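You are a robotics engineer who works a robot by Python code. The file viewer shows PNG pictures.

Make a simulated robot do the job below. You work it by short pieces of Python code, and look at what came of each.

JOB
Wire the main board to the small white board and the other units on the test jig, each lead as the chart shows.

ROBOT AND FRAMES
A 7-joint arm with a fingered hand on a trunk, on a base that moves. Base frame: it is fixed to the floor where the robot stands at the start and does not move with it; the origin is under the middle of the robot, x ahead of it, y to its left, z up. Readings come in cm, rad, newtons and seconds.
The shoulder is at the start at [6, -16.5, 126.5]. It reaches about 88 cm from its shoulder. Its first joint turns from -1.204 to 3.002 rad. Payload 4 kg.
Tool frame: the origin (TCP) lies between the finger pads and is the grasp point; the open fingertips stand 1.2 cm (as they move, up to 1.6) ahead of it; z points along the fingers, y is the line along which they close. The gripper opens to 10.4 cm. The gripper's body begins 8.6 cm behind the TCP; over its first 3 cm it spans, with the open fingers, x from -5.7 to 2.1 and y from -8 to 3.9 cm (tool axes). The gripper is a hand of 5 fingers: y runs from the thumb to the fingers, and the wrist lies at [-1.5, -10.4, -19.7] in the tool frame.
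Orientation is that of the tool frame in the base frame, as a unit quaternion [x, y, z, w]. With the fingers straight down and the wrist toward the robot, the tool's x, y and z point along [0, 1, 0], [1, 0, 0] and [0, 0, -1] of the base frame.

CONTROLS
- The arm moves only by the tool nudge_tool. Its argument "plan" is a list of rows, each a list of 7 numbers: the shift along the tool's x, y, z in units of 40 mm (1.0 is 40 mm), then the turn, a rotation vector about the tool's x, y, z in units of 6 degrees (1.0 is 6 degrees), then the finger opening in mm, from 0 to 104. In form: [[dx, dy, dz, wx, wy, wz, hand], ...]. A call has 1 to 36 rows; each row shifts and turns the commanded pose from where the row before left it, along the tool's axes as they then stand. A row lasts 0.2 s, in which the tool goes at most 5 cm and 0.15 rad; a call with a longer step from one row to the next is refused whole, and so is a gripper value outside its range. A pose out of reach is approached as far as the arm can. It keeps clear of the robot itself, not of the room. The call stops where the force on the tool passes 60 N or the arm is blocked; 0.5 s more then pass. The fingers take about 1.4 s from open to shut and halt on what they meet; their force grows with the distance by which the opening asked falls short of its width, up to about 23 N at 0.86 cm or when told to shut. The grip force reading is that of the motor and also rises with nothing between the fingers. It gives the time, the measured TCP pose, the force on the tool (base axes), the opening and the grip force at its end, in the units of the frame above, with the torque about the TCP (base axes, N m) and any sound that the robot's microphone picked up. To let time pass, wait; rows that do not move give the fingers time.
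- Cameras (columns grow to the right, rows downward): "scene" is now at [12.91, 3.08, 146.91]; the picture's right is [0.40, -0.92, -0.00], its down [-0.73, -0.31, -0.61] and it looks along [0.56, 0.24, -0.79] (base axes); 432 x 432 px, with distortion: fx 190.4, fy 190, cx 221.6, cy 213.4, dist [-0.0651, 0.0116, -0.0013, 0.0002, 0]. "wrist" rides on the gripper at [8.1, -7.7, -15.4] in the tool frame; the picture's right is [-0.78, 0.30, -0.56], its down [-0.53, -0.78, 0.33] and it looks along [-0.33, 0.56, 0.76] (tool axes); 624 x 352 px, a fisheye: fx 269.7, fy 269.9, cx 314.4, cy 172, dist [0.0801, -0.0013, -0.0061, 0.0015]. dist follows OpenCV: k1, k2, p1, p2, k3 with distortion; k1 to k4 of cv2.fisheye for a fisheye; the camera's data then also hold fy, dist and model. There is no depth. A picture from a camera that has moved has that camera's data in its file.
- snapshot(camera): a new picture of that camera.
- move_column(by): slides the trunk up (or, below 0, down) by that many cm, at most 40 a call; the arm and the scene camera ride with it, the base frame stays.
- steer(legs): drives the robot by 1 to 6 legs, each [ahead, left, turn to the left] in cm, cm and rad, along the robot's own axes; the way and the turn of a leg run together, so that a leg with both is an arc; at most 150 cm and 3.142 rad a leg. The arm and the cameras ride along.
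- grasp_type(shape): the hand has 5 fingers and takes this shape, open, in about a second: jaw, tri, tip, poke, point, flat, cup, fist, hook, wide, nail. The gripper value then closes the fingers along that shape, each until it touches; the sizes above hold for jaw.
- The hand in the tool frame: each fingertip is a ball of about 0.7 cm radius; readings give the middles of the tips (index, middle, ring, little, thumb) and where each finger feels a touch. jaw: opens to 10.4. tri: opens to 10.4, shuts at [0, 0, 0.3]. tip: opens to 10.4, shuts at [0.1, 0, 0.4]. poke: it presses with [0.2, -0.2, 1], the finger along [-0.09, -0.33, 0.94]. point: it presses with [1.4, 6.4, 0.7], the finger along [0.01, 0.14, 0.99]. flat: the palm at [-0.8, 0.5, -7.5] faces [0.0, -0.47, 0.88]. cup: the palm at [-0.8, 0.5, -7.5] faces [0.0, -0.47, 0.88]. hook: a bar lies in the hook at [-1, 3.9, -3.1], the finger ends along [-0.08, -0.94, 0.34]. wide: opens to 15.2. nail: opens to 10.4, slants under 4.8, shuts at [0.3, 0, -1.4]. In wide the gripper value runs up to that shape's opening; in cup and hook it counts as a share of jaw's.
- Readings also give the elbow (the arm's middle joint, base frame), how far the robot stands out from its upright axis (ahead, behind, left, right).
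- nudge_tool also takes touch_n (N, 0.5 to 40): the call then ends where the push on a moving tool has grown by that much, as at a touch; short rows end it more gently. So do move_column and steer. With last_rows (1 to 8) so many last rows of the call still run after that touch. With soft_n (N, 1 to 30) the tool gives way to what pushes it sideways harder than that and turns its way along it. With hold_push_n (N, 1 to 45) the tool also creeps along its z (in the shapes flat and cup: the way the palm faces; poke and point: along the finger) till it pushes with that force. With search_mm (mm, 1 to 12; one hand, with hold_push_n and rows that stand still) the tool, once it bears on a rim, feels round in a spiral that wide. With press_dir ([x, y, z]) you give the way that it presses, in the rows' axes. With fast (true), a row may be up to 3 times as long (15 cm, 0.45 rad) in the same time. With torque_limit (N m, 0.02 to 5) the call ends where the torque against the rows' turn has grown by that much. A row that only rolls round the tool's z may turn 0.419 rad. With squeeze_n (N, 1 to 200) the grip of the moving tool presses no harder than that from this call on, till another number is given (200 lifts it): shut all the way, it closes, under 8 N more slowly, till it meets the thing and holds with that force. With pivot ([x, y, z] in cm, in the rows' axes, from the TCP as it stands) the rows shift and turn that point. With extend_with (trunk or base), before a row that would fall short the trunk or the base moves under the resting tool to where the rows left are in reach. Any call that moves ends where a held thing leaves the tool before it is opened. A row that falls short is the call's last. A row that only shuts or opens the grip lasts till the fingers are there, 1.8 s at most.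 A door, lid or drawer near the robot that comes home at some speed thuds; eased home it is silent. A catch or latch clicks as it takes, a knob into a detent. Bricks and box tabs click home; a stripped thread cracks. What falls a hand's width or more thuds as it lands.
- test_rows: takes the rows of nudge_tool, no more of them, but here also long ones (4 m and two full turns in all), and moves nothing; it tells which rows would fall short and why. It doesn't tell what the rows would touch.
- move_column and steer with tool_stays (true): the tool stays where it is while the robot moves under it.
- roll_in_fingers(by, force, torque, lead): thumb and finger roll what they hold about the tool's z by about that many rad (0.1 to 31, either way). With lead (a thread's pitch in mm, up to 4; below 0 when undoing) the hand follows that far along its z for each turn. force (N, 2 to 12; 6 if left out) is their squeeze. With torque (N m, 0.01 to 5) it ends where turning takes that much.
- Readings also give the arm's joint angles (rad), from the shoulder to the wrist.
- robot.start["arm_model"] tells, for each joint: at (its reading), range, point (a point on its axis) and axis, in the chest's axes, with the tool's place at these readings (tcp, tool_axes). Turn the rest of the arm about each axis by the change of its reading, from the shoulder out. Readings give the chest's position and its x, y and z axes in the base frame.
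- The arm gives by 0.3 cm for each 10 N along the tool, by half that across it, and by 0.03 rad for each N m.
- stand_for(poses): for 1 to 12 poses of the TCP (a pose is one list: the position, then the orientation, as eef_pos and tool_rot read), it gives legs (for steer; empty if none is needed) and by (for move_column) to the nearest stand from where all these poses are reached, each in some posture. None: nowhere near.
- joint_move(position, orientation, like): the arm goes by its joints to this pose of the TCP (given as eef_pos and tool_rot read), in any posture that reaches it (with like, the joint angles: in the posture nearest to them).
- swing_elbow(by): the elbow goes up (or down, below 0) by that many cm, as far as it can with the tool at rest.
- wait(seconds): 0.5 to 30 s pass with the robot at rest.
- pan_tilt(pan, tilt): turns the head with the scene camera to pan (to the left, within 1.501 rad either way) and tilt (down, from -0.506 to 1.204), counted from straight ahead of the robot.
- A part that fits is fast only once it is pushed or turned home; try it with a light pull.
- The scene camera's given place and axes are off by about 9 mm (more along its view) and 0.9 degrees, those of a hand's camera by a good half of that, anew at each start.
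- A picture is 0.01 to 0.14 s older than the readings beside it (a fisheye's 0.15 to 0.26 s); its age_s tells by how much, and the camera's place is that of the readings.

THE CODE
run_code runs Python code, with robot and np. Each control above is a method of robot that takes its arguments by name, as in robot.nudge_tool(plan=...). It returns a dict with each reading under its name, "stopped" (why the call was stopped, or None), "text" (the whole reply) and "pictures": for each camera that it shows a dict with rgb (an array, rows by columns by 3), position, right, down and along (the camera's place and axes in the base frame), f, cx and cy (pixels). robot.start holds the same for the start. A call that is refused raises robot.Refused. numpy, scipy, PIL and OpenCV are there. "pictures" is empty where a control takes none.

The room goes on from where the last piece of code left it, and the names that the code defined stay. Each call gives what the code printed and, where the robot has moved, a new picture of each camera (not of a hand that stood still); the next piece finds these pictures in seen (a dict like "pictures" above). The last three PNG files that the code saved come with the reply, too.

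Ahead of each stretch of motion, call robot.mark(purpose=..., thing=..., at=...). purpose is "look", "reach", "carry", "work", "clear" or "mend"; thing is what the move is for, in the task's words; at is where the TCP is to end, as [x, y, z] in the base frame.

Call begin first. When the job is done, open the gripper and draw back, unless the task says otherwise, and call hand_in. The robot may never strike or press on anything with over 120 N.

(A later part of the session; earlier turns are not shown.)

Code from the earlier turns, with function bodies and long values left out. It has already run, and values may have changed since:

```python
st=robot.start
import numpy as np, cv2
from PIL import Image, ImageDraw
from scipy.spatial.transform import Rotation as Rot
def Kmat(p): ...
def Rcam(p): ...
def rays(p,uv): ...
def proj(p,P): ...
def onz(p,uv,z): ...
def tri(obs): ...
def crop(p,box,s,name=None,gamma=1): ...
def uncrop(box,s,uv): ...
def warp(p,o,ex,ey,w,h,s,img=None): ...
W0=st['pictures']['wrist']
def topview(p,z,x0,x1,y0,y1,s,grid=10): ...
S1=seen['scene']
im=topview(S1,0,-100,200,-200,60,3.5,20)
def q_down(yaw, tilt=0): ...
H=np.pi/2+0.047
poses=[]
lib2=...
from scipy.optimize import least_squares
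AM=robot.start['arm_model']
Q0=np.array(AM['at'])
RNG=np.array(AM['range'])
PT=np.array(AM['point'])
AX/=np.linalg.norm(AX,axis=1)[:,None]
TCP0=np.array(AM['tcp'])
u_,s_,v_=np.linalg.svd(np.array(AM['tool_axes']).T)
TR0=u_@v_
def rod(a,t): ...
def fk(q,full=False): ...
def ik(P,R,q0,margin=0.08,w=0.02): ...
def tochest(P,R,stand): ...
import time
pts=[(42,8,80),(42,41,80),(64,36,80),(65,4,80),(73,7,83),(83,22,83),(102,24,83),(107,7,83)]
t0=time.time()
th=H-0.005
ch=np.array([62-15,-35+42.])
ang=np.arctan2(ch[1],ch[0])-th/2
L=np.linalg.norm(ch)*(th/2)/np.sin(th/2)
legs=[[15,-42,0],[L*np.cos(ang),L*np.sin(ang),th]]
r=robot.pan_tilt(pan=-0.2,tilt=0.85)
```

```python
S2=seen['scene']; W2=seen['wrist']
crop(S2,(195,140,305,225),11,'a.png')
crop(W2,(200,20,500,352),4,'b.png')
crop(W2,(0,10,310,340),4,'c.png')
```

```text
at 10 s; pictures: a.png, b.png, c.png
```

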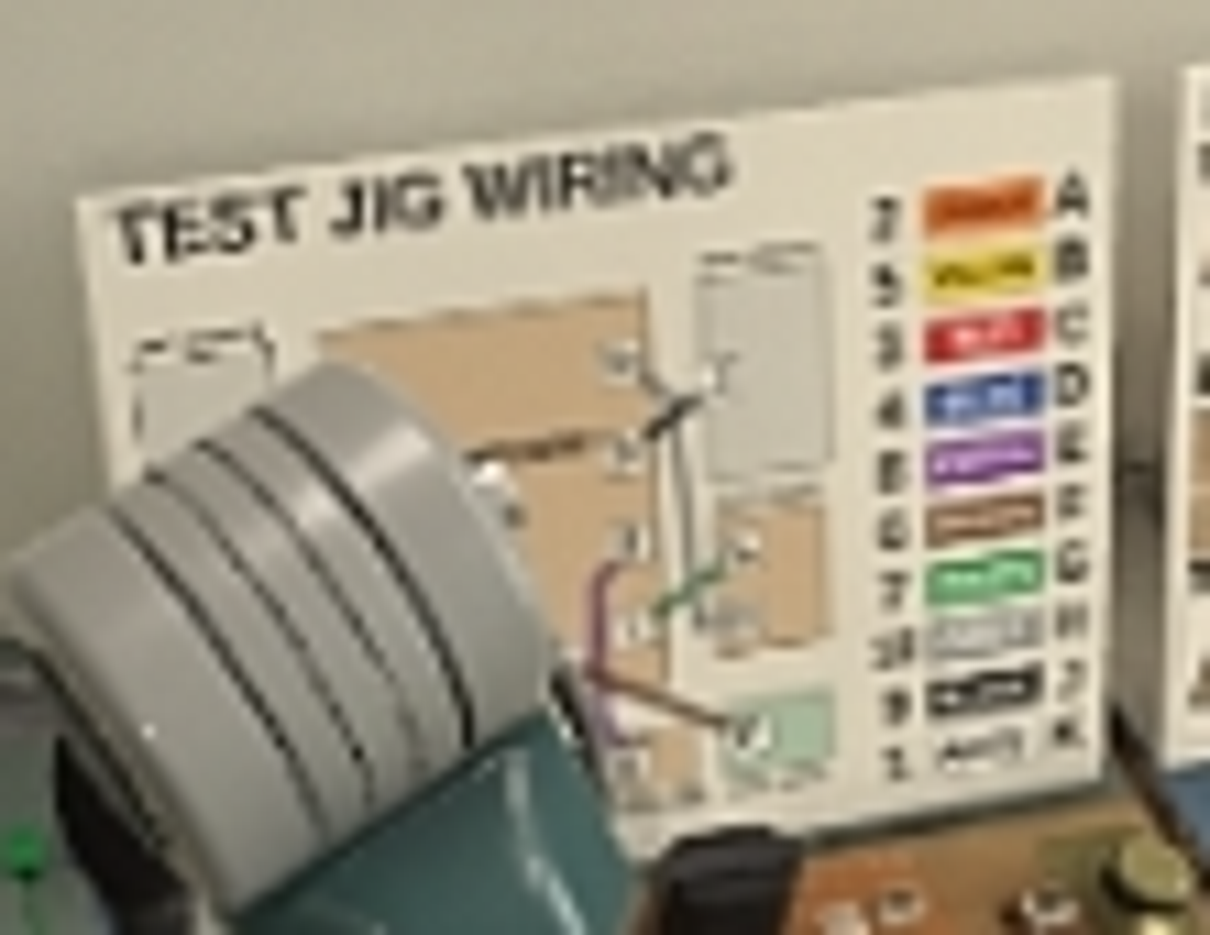

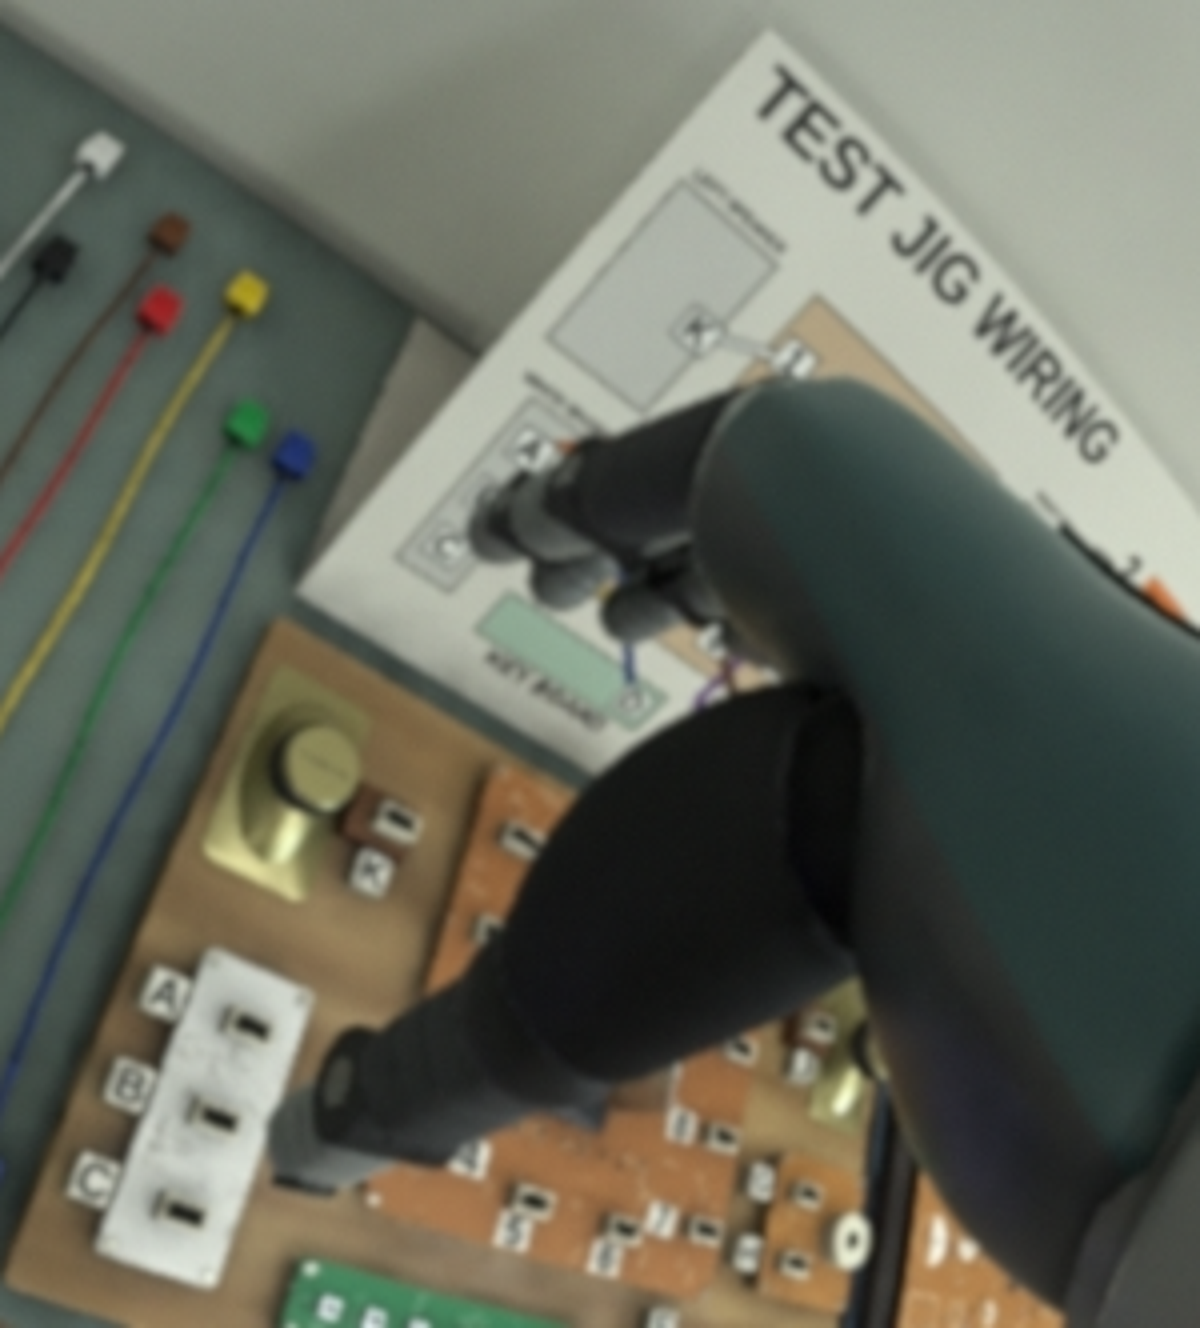

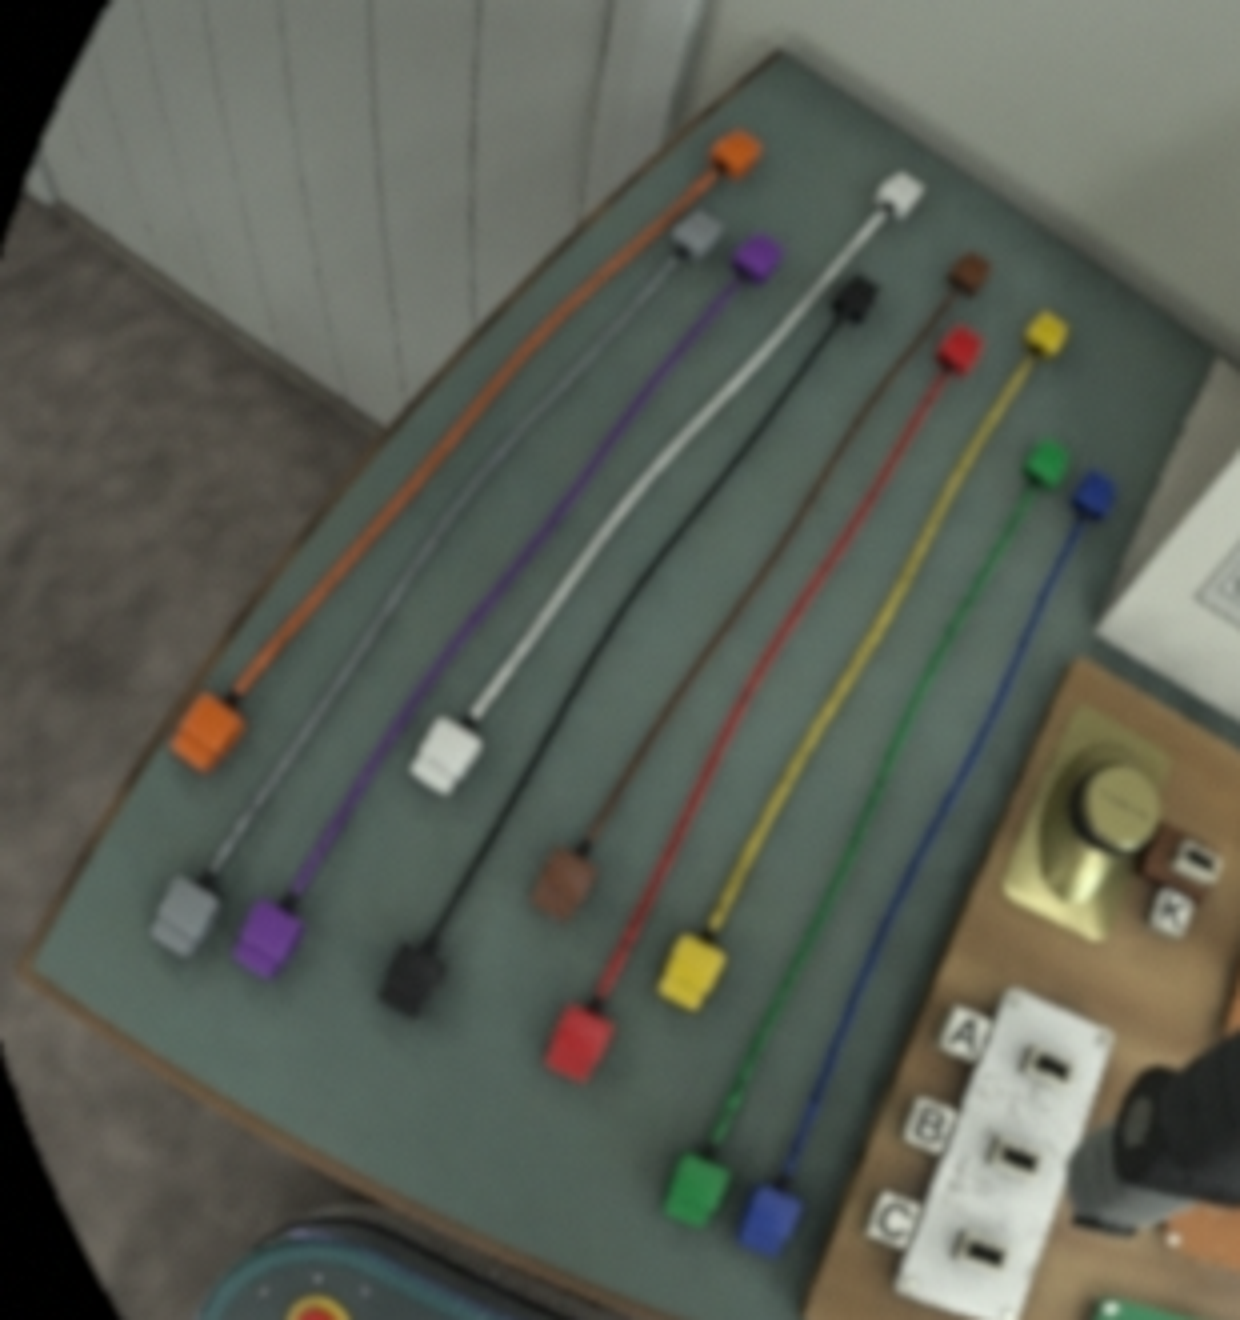

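```python
lib3=r'''
import pickle
from scipy.spatial.transform import Slerp
from scipy.interpolate import PchipInterpolator
LOG=[]
class St: pass
G=St()
def upd(r):
    G.r=r; G.P=np.array(r['eef_pos'],float); G.R=Rot.from_quat(r['tool_rot']); G.q=np.array(r['joint angles']); G.gap=r['finger_gap']
    return r
def brief(r):
    ks=['t','eef_pos','tool_rot','wrist_force','wrist_torque','finger_gap','grip_force','joint angles','elbow']
    skip=set(ks+['shape','fingertips','trunk travel left (down, up)','robot x, y, heading','stands out','chest position','chest axes','head pan, tilt'])
    print(' | '.join('%s %s'%(k,r[k]) for k in ks if k in r))
    ex=[l for l in r['text'].split('\n') if l.split(':')[0] not in skip]
    if ex or r['stopped']: print('   >>',r['stopped'],ex)
def poses_to_rows(poses,P=None,R=None):
    P=G.P if P is None else P; R=G.R if R is None else R
    rows=[]
    for p,r,g in poses:
        d=R.inv().apply(np.array(p)-P)/4.; w=(R.inv()*r).as_rotvec()/np.radians(6)
        rows.append([float(x) for x in list(d)+list(w)+[g]]); P=np.array(p); R=r
    return rows
def path(wps,g0,v=3.5,w=0.13,smooth=2.0,P=None,R=None,acc=2):
    """wps: list of (P,R,g); corners rounded; returns list of poses, one per row"""
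    P=G.P if P is None else P; R=G.R if R is None else R
    Ps=[P]+[np.array(x[0],float) for x in wps]; Rs=[R]+[x[1] for x in wps]; gs=[g0]+[x[2] for x in wps]
    T=[0]
    for i in range(1,len(Ps)):
        T.append(T[-1]+max(np.linalg.norm(Ps[i]-Ps[i-1])/v,(Rs[i-1].inv()*Rs[i]).magnitude()/w,1e-3))
    T=np.array(T); Ps=np.array(Ps); sl=Slerp(T,Rot.concatenate(Rs))
    n=int(np.ceil(T[-1]+acc)); n=max(n,1)
    tt=(np.arange(n)+.5); sp=np.minimum(1,np.minimum(tt,n-tt)/max(acc,1e-6)) if acc else np.ones(n)
    s=np.cumsum(sp); s=s/s[-1]*T[-1]
    out=[]
    for x in s:
        h=min(smooth/2,x,T[-1]-x); xs=np.clip(np.linspace(x-h,x+h,7),0,T[-1])
        p=np.array([np.interp(xs,T,Ps[:,k]).mean() for k in range(3)])
        out.append((p,sl(xs).mean(),float(np.interp(x,T,gs))))
    return out
def run(poses,quiet=False,**kw):
    for i in range(0,len(poses),36):
        r=robot.nudge_tool(plan=poses_to_rows(poses[i:i+36]),**kw); upd(r); G.g=poses[min(i+35,len(poses)-1)][2]
        LOG.append(r)
        if r['stopped']: break
    if not quiet:
        brief(r); print('   err',G.P-poses[-1][0],np.degrees((G.R*poses[-1][1].inv()).as_rotvec()))
    return r
def go(wps,v=3.5,w=0.13,smooth=2.0,acc=2,**kw):
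    return run(path(wps,G.g,v,w,smooth,acc=acc),**kw)
def test(wps,**kw):
    return robot.test_rows(plan=poses_to_rows(wps,**kw))['text']
PICS={}
def snap(name,cam='wrist'):
    r=robot.snapshot(camera=cam); p=r['pictures'][cam]; p=dict(p); p['P']=G.P.copy(); p['R']=G.R; p['gap']=G.gap; p['tips']=G.r.get('fingertips')
    PICS[name]=p; return p
'''
open('lib3.py','w').write(lib3); exec(lib3)
upd(r); G.g=104
W2=dict(W2); W2['P']=G.P.copy(); W2['R']=G.R; PICS['W2']=W2
W0=dict(W0); W0['P']=np.array(st['eef_pos']); W0['R']=Rot.from_quat(st['tool_rot']); PICS['W0']=W0
print(test([((86,15,94),q_down(H),30),((108,15,94),q_down(H),30)]))
robot.mark(purpose="look",thing="sockets on the test jig",at=[86,15,94])
r=upd(robot.grasp_type(shape='nail')); print(r['fingertips'])
r=go([((86,15,94),q_down(H),30)])
print(r['fingertips'])
p=snap('A1'); print(p['age_s'],p['position'])
crop(p,(0,0,400,352),3.5,'a.png')
```

```text
every row is in reach
fingertips at the last pose, as now bent (base frame): [[107.1, 20.7, 93.9], [108.8, 20.8, 93.8], [110.5, 20.9, 94.2], [112.0, 20.8, 96.1], [108.2, 9.0, 93.9]]
[[0.14, 5.76, 0.37], [-0.96, -0.31, -4.27], [-2.44, -0.65, -5.3], [-3.63, -0.8, -5.46], [-0.04, -5.89, 0.19]]
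t 14.2 | eef_pos [86.04, 14.99, 94.14] | tool_rot [-0.02, 1.0, 0.002, -0.002] | wrist_force [0.3, -0.3, -0.2] | wrist_torque [0.02, 0.02, 0.04] | finger_gap 2.92 | grip_force 0.2 | joint angles [0.152, 0.529, 0.009, 2.075, 0.483, -1.517, 0.215] | elbow [94.5, -22.42, 97.86]
   >> None ["joints allow a turn about the tool's z of: [1.92, -3.665]"]
   err [ 0.04 -0.01  0.14] [ 0.22  0.23 -0.4 ]
[[0.26, 2.16, -1.46], [-0.89, -0.46, -4.65], [-2.41, -0.72, -5.48], [-3.69, -0.88, -6.2], [0.2, -2.28, -1.47]]
0.182 [ 78.36   6.81 109.66]
at 14 s; pictures: scene, wrist, a.png
```

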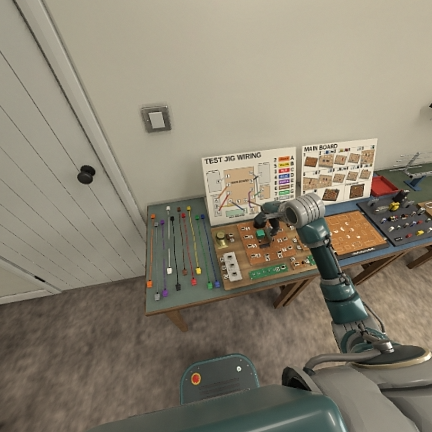

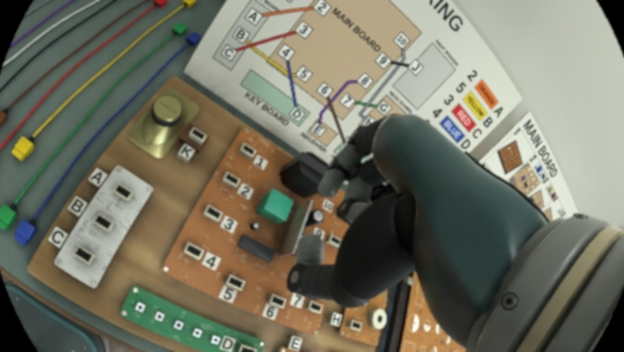

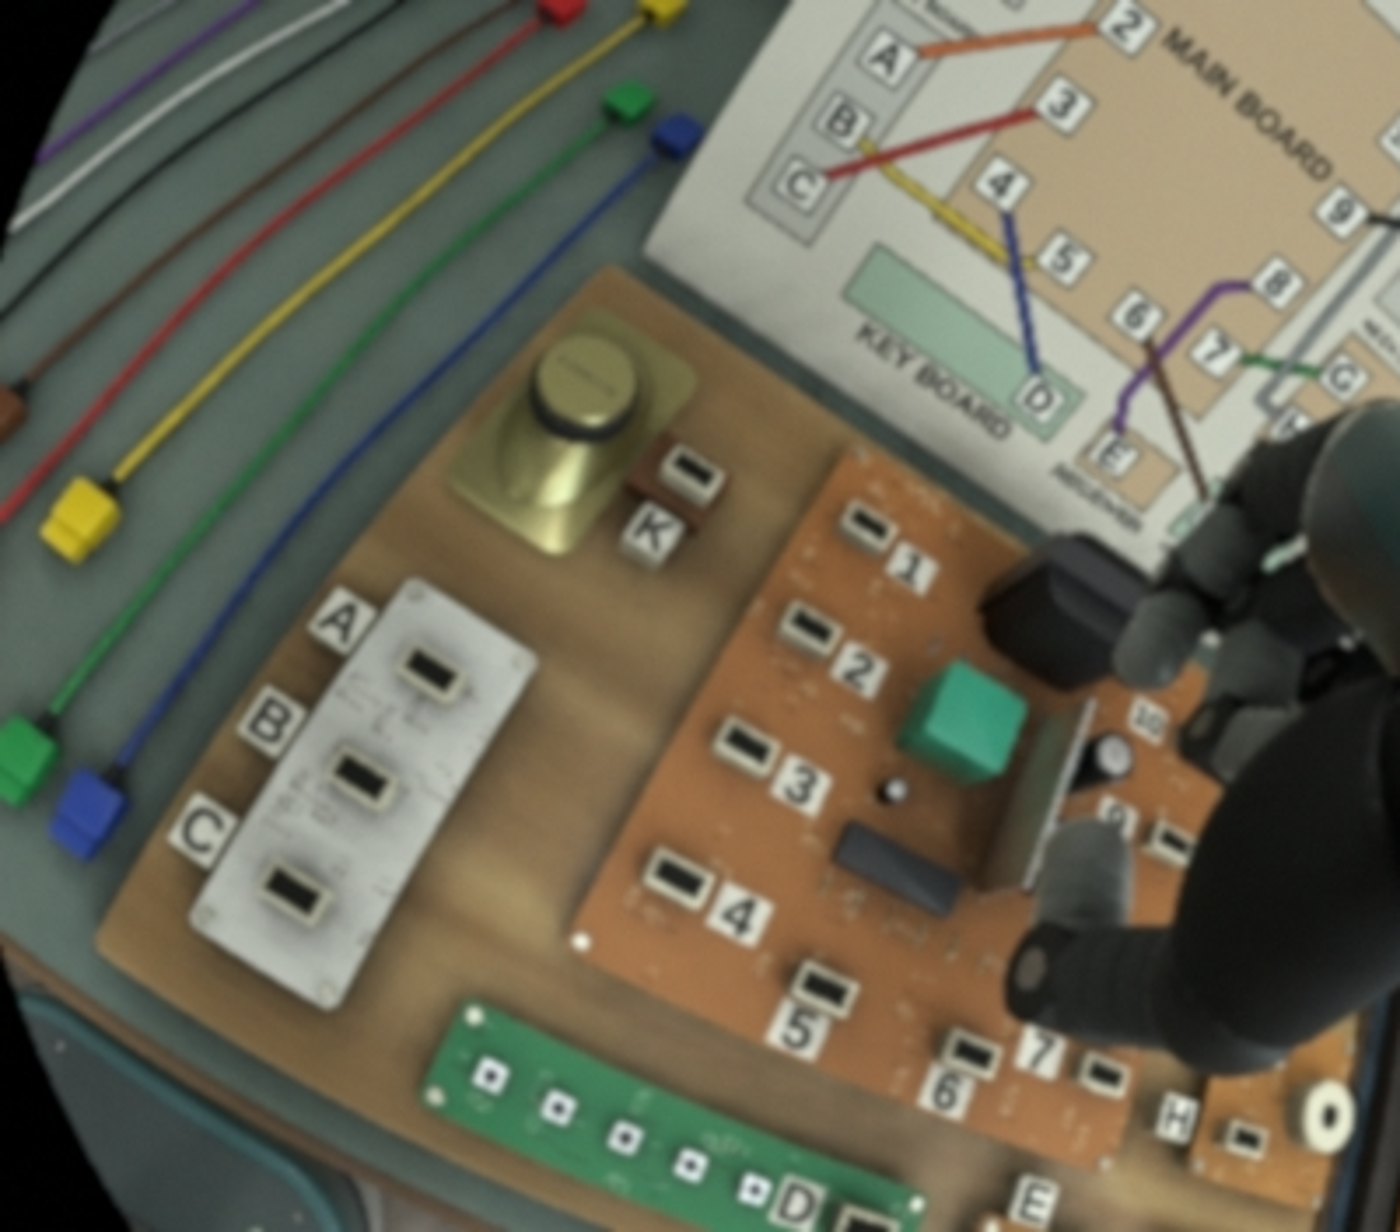

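```python
snap('SA1','scene')
robot.mark(purpose="look",thing="sockets on the right half of the jig",at=[110,11,93])
r=go([((110,11,93),q_down(H),30)])
p=snap('A2'); print(p['age_s'],p['position'])
crop(p,(0,0,400,352),3.5,'a.png')
topview(p,82,75,115,-2,32,30,5).save('b.png')
topview(PICS['A1'],82,55,102,-2,32,28,5).save('c.png')
```

```text
t 16.4 | eef_pos [109.76, 11.12, 93.06] | tool_rot [-0.025, 1.0, 0.0, 0.002] | wrist_force [-0.3, -0.2, 0.0] | wrist_torque [-0.01, 0.02, -0.02] | finger_gap 2.95 | grip_force 0.1 | joint angles [-0.061, 0.784, 0.492, 1.688, 0.956, -1.316, -0.302] | elbow [102.45, -28.44, 102.86]
   >> None ["joints allow a turn about the tool's z of: [4.014, -2.793]"]
   err [-0.24  0.12  0.06] [ 0.01 -0.23  0.17]
0.168 [102.06   2.92 108.53]
at 16 s; pictures: scene, wrist, a.png, b.png, c.png
```

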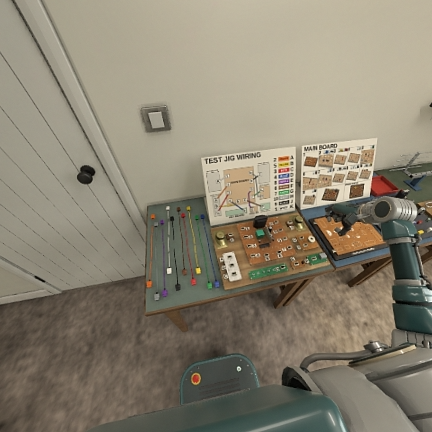

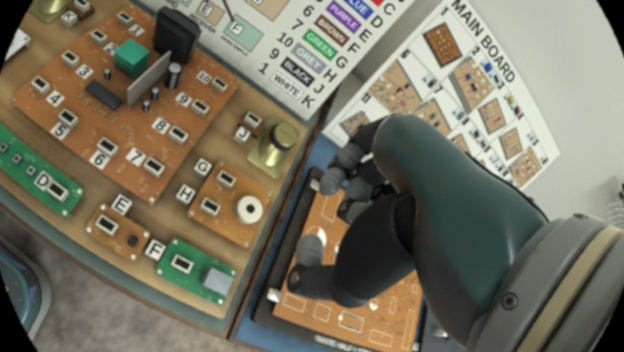

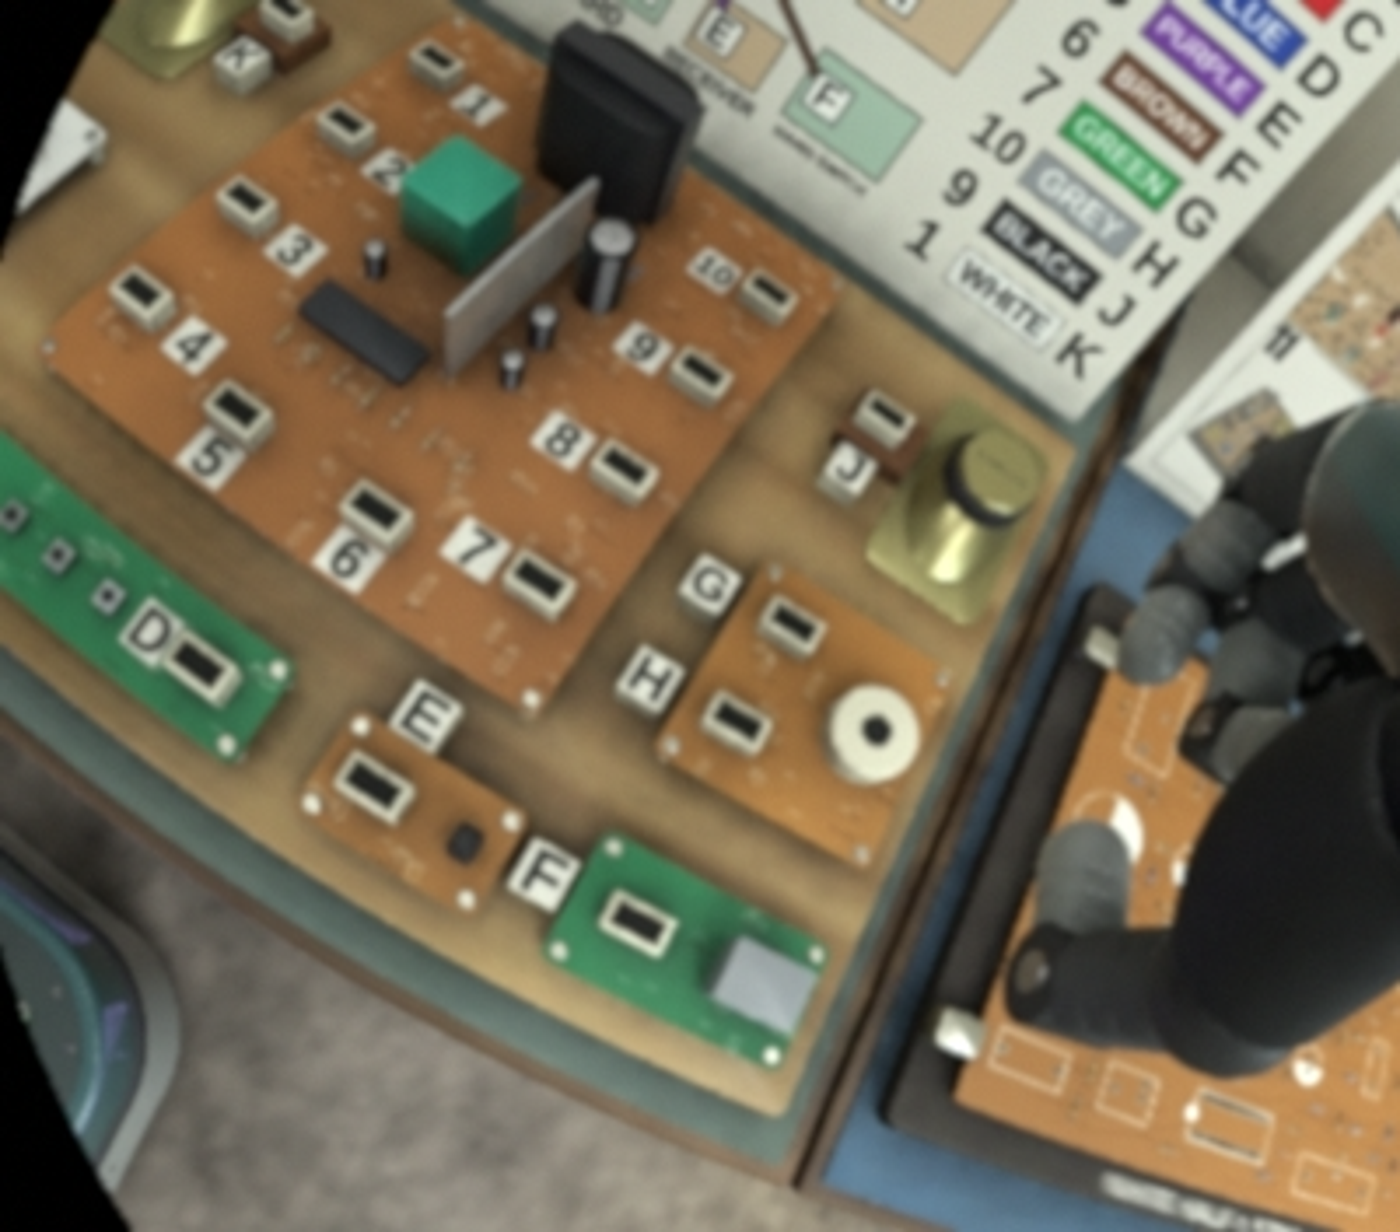

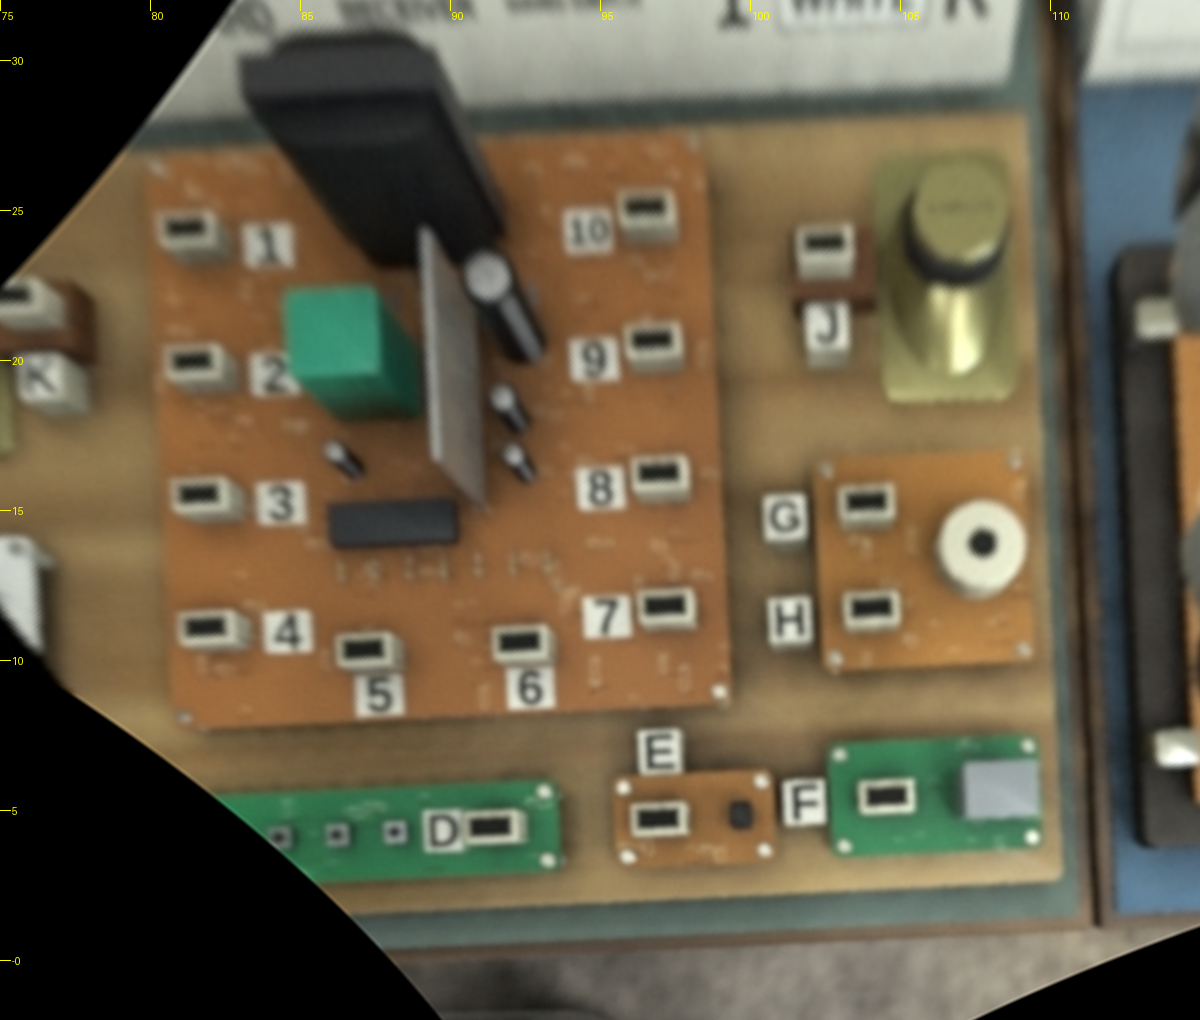

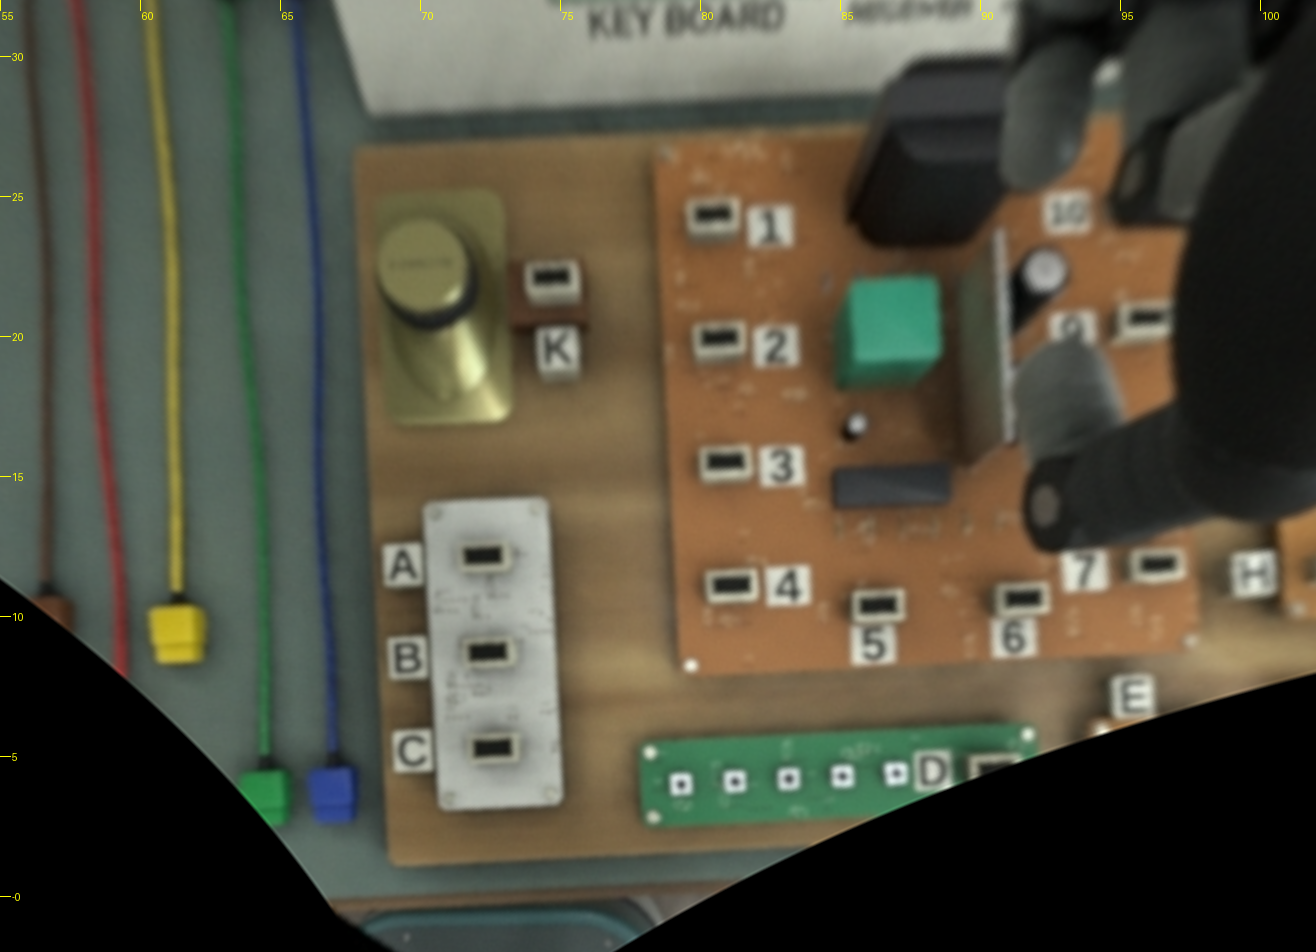

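```python
g1={'A':(432,672),'B':(362,778),'C':(293,895),'K':(690,467),'1':(868,524),'2':(812,627),'3':(748,743),'4':(680,877),'5':(826,987),'6':(971,1054),'7':(1103,1073),'9':(1176,843)}
g2={'1':(437,61),'2':(346,124),'3':(247,201),'4':(141,292),'5':(238,408),'6':(376,510),'7':(539,579),'8':(624,467),'9':(702,373),'10':(769,294),'J':(885,413),'G':(791,622),'H':(737,720),'F':(639,922),'E':(374,785),'D':(202,663)}
gW2={'A':(253,1025),'B':(218,1116),'C':(184,1213),'K':(398,820),'5':(534,1202),'6':(624,1228),'7':(706,1230),'8':(724,1138),'9':(741,1048),'J':(822,1027),'G':(808,1194),'H':(796,1263)}
def darkc(p,uv,rad=5,up=4):
    g=cv2.cvtColor(p['rgb'],cv2.COLOR_RGB2GRAY).astype(np.float32)
    uv=np.array(uv,float)
    for it in range(3):
        n=int(2*rad*up)+1
        xs=uv[0]+(np.arange(n)-n//2)/up; ys=uv[1]+(np.arange(n)-n//2)/up
        X,Y=np.meshgrid(xs,ys); a=cv2.remap(g,X.astype(np.float32),Y.astype(np.float32),cv2.INTER_CUBIC)
        c=a[n//2-up:n//2+up+1,n//2-up:n//2+up+1]; lo=c.min(); hi=np.percentile(a,85); th=lo+0.45*(hi-lo)
        m=(a<th).astype(np.uint8); k,lab=cv2.connectedComponents(m,connectivity=4)
        i=np.unravel_index(c.argmin(),c.shape); l=lab[n//2-up+i[0],n//2-up+i[1]]
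        w=(lab==l)*(th-a); uv=np.array([(w*X).sum(),(w*Y).sum()])/w.sum()
    return uv
OBS={}
OBS['A1']={k:darkc(PICS['A1'],uncrop((0,0),3.5,v),9) for k,v in g1.items()}
OBS['A2']={k:darkc(PICS['A2'],uncrop((0,0),3.5,v),9) for k,v in g2.items()}
OBS['W2']={k:darkc(PICS['W2'],uncrop((200,20),4,v),6) for k,v in gW2.items()}
for k,v in g1.items(): print(k,OBS['A1'][k]-uncrop((0,0),3.5,v),end=' ')
print()
for k,v in g2.items(): print(k,OBS['A2'][k]-uncrop((0,0),3.5,v),end=' ')
print()
for k,v in gW2.items(): print(k,OBS['W2'][k]-uncrop((200,20),4,v),end=' ')
print()
for k in ['1','2','3','4','5','6','7','8','9','A','B','C','K','J','G','H']:
    print(k,*tri([(PICS[n],OBS[n][k]) for n in OBS if k in OBS[n]]))
for n in ['W0','W2','A1','A2']:
    p=PICS[n]; print(n,p['R'].inv().apply(p['position']-p['P']),np.round((p['R'].inv().as_matrix()@Rcam(p)).T.ravel(),4).tolist())
ims=[crop(PICS['A1'],(0,125,50,175),10),crop(PICS['A1'],(0,200,50,250),10),crop(PICS['W2'],(35,215,85,265),10),crop(PICS['W2'],(135,235,185,285),10),crop(PICS['W0'],(95,165,145,215),10),crop(PICS['W0'],(135,215,185,265),10)]
def sheet(ims,nc,name):
    w=max(i.width for i in ims); h=max(i.height for i in ims); nr=(len(ims)+nc-1)//nc
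    S=Image.new('RGB',(w*nc,h*nr))
    for i,m in enumerate(ims): S.paste(m,((i%nc)*w,(i//nc)*h))
    S.save(name)
sheet(ims,3,'a.png')
```

```text
A [-0.45 -0.6 ] B [-0.47 -0.48] C [-0.27 -1.23] K [1.   0.58] 1 [ 0.32 -0.14] 2 [-0.14 -0.19] 3 [-0.28  0.36] 4 [-0.44  0.  ] 5 [-0.43  0.35] 6 [ 0.37 -0.21] 7 [0.38 0.33] 9 [-0.69 -0.53] 
1 [-0.09 -1.08] 2 [-0.19 -0.98] 3 [-0.35 -1.03] 4 [-0.34 -0.63] 5 [-0.44 -0.15] 6 [-0.21 -0.3 ] 7 [-0.09 -0.03] 8 [ 0.19 -0.33] 9 [-0.14 -0.95] 10 [ 0.34 -1.27] J [0.78 0.  ] G [0.7  0.25] H [0.24 0.05] F [-0.41  0.12] E [-0.45 -0.12] D [-1.3   0.12] 
A [-0.46  0.22] B [0.17 0.59] C [0.08 0.  ] K [ 0.22 -0.34] 5 [-0.03 -0.22] 6 [0.31 0.25] 7 [ 0.02 -0.16] 8 [ 0.06 -0.5 ] 9 [-4.42 -8.75] J [ 0.24 -0.61] G [ 0.18 -0.29] H [ 0.19 -0.18] 
1 [80.54 25.   81.14] [array([ 0.5, -0.5]), array([-0.5,  0.4])]
2 [80.78 20.41 81.17] [array([ 0.4, -0.5]), array([-0.5,  0.4])]
3 [80.99 15.85 81.17] [array([ 0.4, -0.5]), array([-0.5,  0.4])]
4 [81.22 11.3  81.17] [array([ 0.4, -0.4]), array([-0.4,  0.3])]
5 [86.59 10.62 81.03] [array([ 0. , -1.2]), array([0.1, 0.2]), array([0. , 0.7])]
6 [91.96 10.89 80.97] [array([-0. , -1.2]), array([0.1, 0.2]), array([0.1, 0.7])]
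7 [96.98 12.16 80.91] [array([-0.1, -1.1]), array([0. , 0.2]), array([0.1, 0.6])]
8 [96.75 16.83 80.86] [array([ 0., -0.]), array([-0.,  0.])]
9 [96.53 22.34 79.74] [array([-3.2, -6.1]), array([2.4, 0.5]), array([1.1, 4.2])]
A [72.04 12.45 81.05] [array([ 0.7, -0.9]), array([-0.3,  0.7])]
B [72.22  8.9  81.11] [array([ 0.7, -1.1]), array([-0.3,  0.8])]
C [72.39  5.37 81.06] [array([ 0.7, -1.3]), array([-0.3,  0.9])]
K [74.57 22.76 80.99] [array([ 0.5, -0.5]), array([-0.3,  0.4])]
J [102.51  24.77  80.85] [array([-0.2,  0.2]), array([ 0.1, -0.1])]
G [103.98  15.88  80.74] [array([ 0. , -0.1]), array([-0.,  0.])]
H [104.16  12.22  80.72] [array([ 0.3, -0.3]), array([-0.1,  0.2])]
W0 [  7.94  -7.36 -15.43] [-0.7748, 0.2976, -0.5578, -0.536, -0.777, 0.33, -0.3352, 0.5547, 0.7616]
W2 [  8.08  -7.64 -15.49] [-0.7766, 0.2952, -0.5566, -0.5343, -0.7766, 0.3337, -0.3337, 0.5566, 0.7608]
A1 [  8.06  -7.8  -15.52] [-0.7754, 0.2999, -0.5557, -0.5371, -0.776, 0.3307, -0.332, 0.5549, 0.7628]
A2 [  8.04  -7.81 -15.5 ] [-0.7763, 0.2959, -0.5566, -0.5351, -0.7761, 0.3338, -0.3332, 0.5569, 0.7608]
at 16 s; pictures: a.png
```

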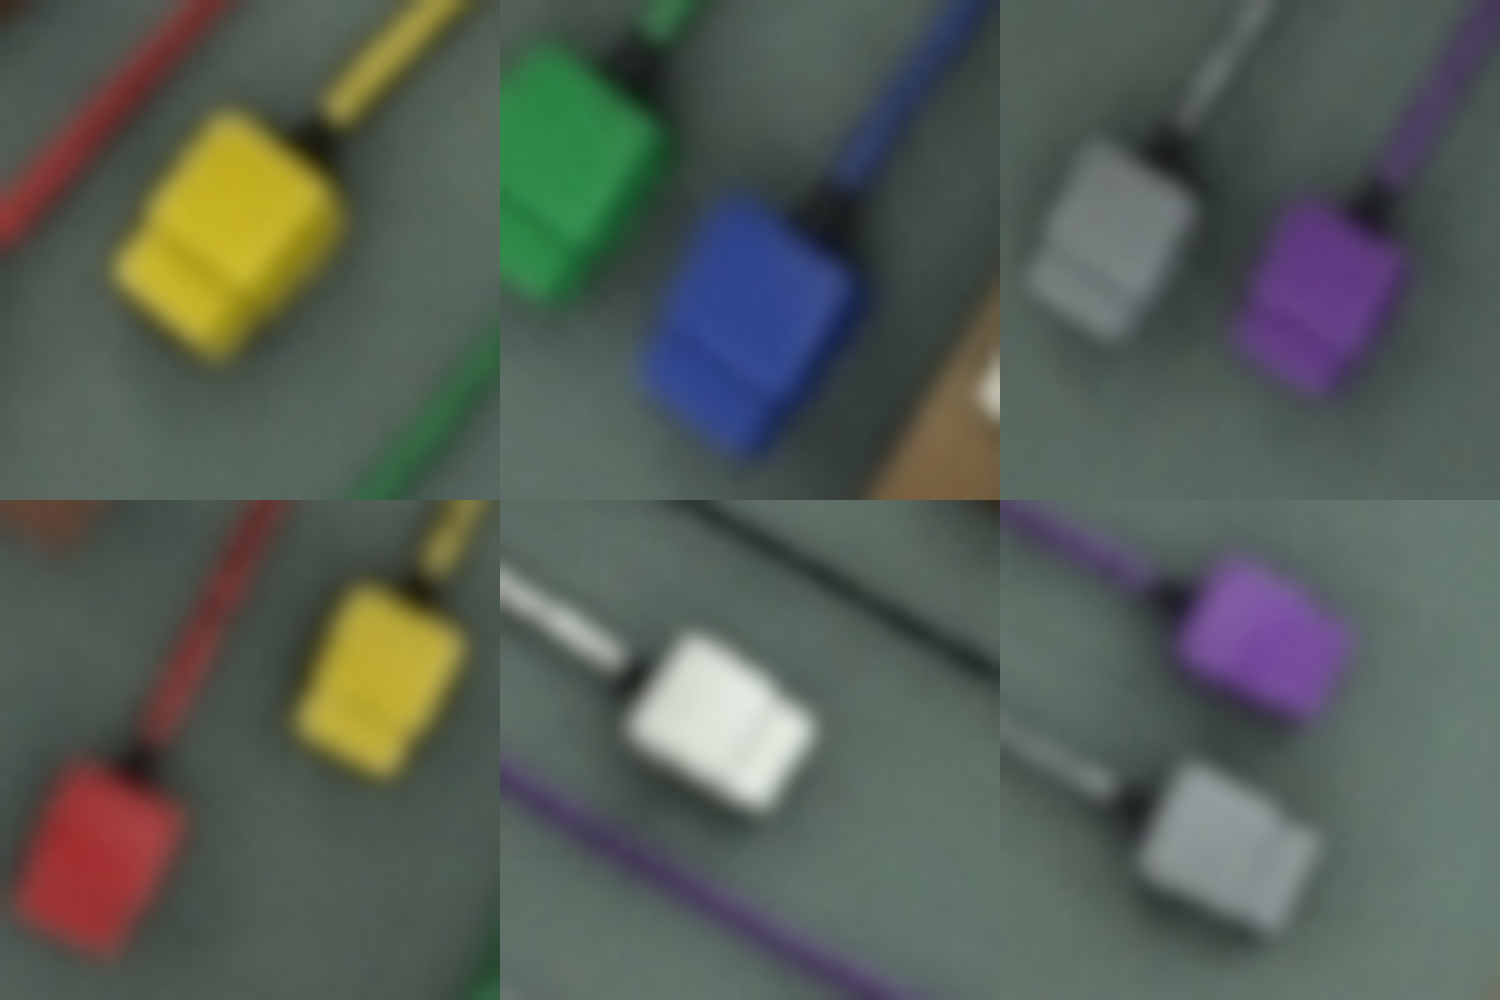

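```python
gW0={'A':(812,286),'B':(878,329),'C':(945,373),'K':(668,128),'1':(710,46),'2':(783,93),'3':(861,141),'4':(938,192),'5':(996,153),'6':(1038,108),'7':(1062,58),'D':(1121,181),'E':(1156,131),'F':(1191,73),'H':(1105,18)}
OBS['W0']={k:darkc(PICS['W0'],uncrop((0,0),4,v),5) for k,v in gW0.items()}
for k,v in gW0.items():
    d=OBS['W0'][k]-uncrop((0,0),4,v)
    if np.linalg.norm(d)>1: print('W0',k,d); OBS['W0'][k]=uncrop((0,0),4,v)
OBS['W2']['9']=uncrop((200,20),4,gW2['9'])
KEYS=['1','2','3','4','5','6','7','8','9','10','A','B','C','D','E','F','G','H','J','K']
def corr(p,he,dp=np.zeros(6)):
    """apply mount correction he (camera axes: shift cm, turn rad) and pose correction dp (base axes)"""
    R=Rcam(p); q=dict(p)
    pos=np.array(p['position'])+R@he[:3]+dp[:3]; R=Rot.from_rotvec(dp[3:]).as_matrix()@R@Rot.from_rotvec(he[3:]).as_matrix()
    q['position']=pos; q['right'],q['down'],q['along']=R.T
    return q
names=['W0','W2','A1','A2']
X0=np.array([onz(PICS['A2' if k in OBS['A2'] else 'A1'],OBS['A2' if k in OBS['A2'] else 'A1'][k],81)[0] for k in KEYS])
def res(x):
    he=x[:6]; dps=x[6:6+6*len(names)].reshape(-1,6); X=x[6+6*len(names):].reshape(-1,3); out=[he[:3]/0.4,he[3:]/0.008]
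    for n,dp in zip(names,dps):
        q=corr(PICS[n],he,dp); ks=list(OBS[n]); uv=proj(q,X[[KEYS.index(k) for k in ks]])
        out+=[((uv-np.array([OBS[n][k] for k in ks]))/0.3).ravel(),dp[:3]/(0.1 if n!='W0' else 0.2),dp[3:]/0.002]
    out.append((X[:,2]-X[:,2].mean())/0.05)
    return np.concatenate(out)
s=least_squares(res,np.r_[np.zeros(6+6*len(names)),X0.ravel()],loss='soft_l1')
HE=s.x[:6]; print('he',HE[:3],np.degrees(HE[3:]),'cost',s.cost,len(s.fun))
print(np.round(s.x[6:30].reshape(-1,6)*[1,1,1,57,57,57],2))
SOCK=dict(zip(KEYS,s.x[30:].reshape(-1,3)))
for k in KEYS: print(k,SOCK[k],end=';')
CAM={n:corr(PICS[n],HE,dp) for n,dp in zip(names,s.x[6:30].reshape(-1,6))}
print()
for a,b in [('4','1'),('7','10'),('C','A')]:
    d=SOCK[b]-SOCK[a]; print(a,b,np.arctan2(d[1],d[0]),np.linalg.norm(d))
for a,b in [('1','10'),('4','7')]:
    d=SOCK[b]-SOCK[a]; print(a,b,np.arctan2(d[1],d[0]),np.linalg.norm(d))
u=lambda v:uncrop((0,0),3.5,v)
for k,(a,b) in {'cube_tl':((957,662),(461,136)),'cube_fr':((990,770),(468,222)),'cube_fl':((915,722),(404,185)),'sink_f':((1028,886),(449,314)),'sink_b':((1092,703),(597,179)),'cap':((1113,757),(613,239)),'pcb':((580,941),(50,347)),'pcb2':((1105,1165),(532,698)),'kb':((916,1203),(278,668)),'cyl':((1329,1116),(876,731))}.items():
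    print(k,*tri([(CAM['A1'],u(a)),(CAM['A2'],u(b))]))
for k,(a,b) in {'spk':((586,383),(322,767)),'jig_fl':((100,945),(8,1280)),'jig_bl':((612,266),(281,619)),'wb_fl':((192,915),(99,1245)),'wb_br':((538,660),(313,992)),'chart_bl':((645,250),(297,592))}.items():
    print(k,*tri([(CAM['A1'],u(a)),(CAM['W2'],uncrop((200,20),4,b))]))
print('chart_tl',*tri([(CAM['W2'],uncrop((200,20),4,(770,30))),(S2,uncrop((195,140),11,(78,197)))]))
```

```text
W0 B [ 0.32 -1.29]
W0 C [ 0.32 -1.34]
W0 K [-1.1  -0.46]
W0 1 [-0.8 -0.7]
W0 3 [-0.93 -0.47]
W0 4 [-1.21 -0.43]
W0 6 [-2.57  1.66]
W0 7 [-0.6  -6.92]
W0 E [-6.32  7.24]
W0 F [ 1.85 -3.35]
W0 H [-2.6   2.42]
he [0.33 0.12 0.14] [-0.46  0.03 -0.14] cost 28.713293603548724 160
[[-0.03 -0.04  0.34 -0.    0.03 -0.01]
 [ 0.01 -0.03  0.03  0.01 -0.06 -0.02]
 [ 0.05  0.07 -0.03  0.02 -0.01 -0.06]
 [-0.05 -0.02 -0.05 -0.01  0.06  0.12]]
1 [81.15 24.77 81.2 ];2 [81.35 20.28 81.2 ];3 [81.57 15.73 81.22];4 [81.78 11.21 81.22];5 [87.15 10.46 81.21];6 [92.47 10.7  81.2 ];7 [97.45 11.93 81.22];8 [97.24 16.49 81.19];9 [97.02 20.99 81.21];10 [96.8  25.53 81.2 ];A [72.63 12.33 81.17];B [72.79  8.79 81.18];C [72.95  5.26 81.17];D [91.45  4.4  81.22];E [97.2   4.67 81.23];F [105.03   5.44  81.22];G [104.35  15.51  81.2 ];H [104.52  11.9   81.18];J [102.93  24.32  81.2 ];K [75.2 22.5 81.2];
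4 1 1.6170686262155236 13.575823454853284
7 10 1.6184732654374738 13.614545532671542
C A 1.6159909752694162 7.082275340678493
1 10 0.04860662163863429 15.672888749815048
4 7 0.04613608244956941 15.691970200650989
cube_tl [85.83 21.34 82.97] [array([ 0.2, -0.2]), array([-0.2,  0.2])]
cube_fr [88.51 18.88 82.87] [array([ 0.8, -0.8]), array([-0.9,  0.8])]
cube_fl [85.67 19.   82.31] [array([ 0.1, -0.1]), array([-0.1,  0.1])]
sink_f [90.88 15.71 83.74] [array([-0.1,  0.1]), array([ 0.1, -0.1])]
sink_b [90.56 22.61 83.73] [array([ 0.6, -0.6]), array([-0.7,  0.6])]
cap [92.31 21.56 83.2 ] [array([ 0.3, -0.3]), array([-0.3,  0.3])]
pcb [80.3   8.31 80.18] [array([ 0.1, -0.1]), array([-0.1,  0.1])]
pcb2 [99.24  9.14 80.49] [array([ 0.2, -0.3]), array([-0.3,  0.3])]
kb [93.03  5.68 80.44] [array([ 0.1, -0.1]), array([-0.1,  0.1])]
cyl [108.26  13.91  81.53] [array([ 0., -0.]), array([-0.,  0.])]
spk [70.85 22.27 82.14] [array([ 0.2, -0.2]), array([-0.1,  0.2])]
jig_fl [68.72  0.71 79.2 ] [array([ 0.1, -0.1]), array([-0. ,  0.1])]
jig_bl [67.48 28.55 79.2 ] [array([-0.,  0.]), array([ 0., -0.])]
wb_fl [70.84  3.11 80.37] [array([ 0. , -0.1]), array([-0. ,  0.1])]
wb_br [74.85 14.69 80.18] [array([ 0.4, -0.5]), array([-0.2,  0.4])]
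chart_bl [67.7  30.47 78.68] [array([-0.1,  0.1]), array([ 0.1, -0.1])]
chart_tl [ 67.53  47.3  104.05] [array([0.1, 0.4]), array([-0.2, -0.1])]
at 16 s; pictures: none, as the robot has not moved
```

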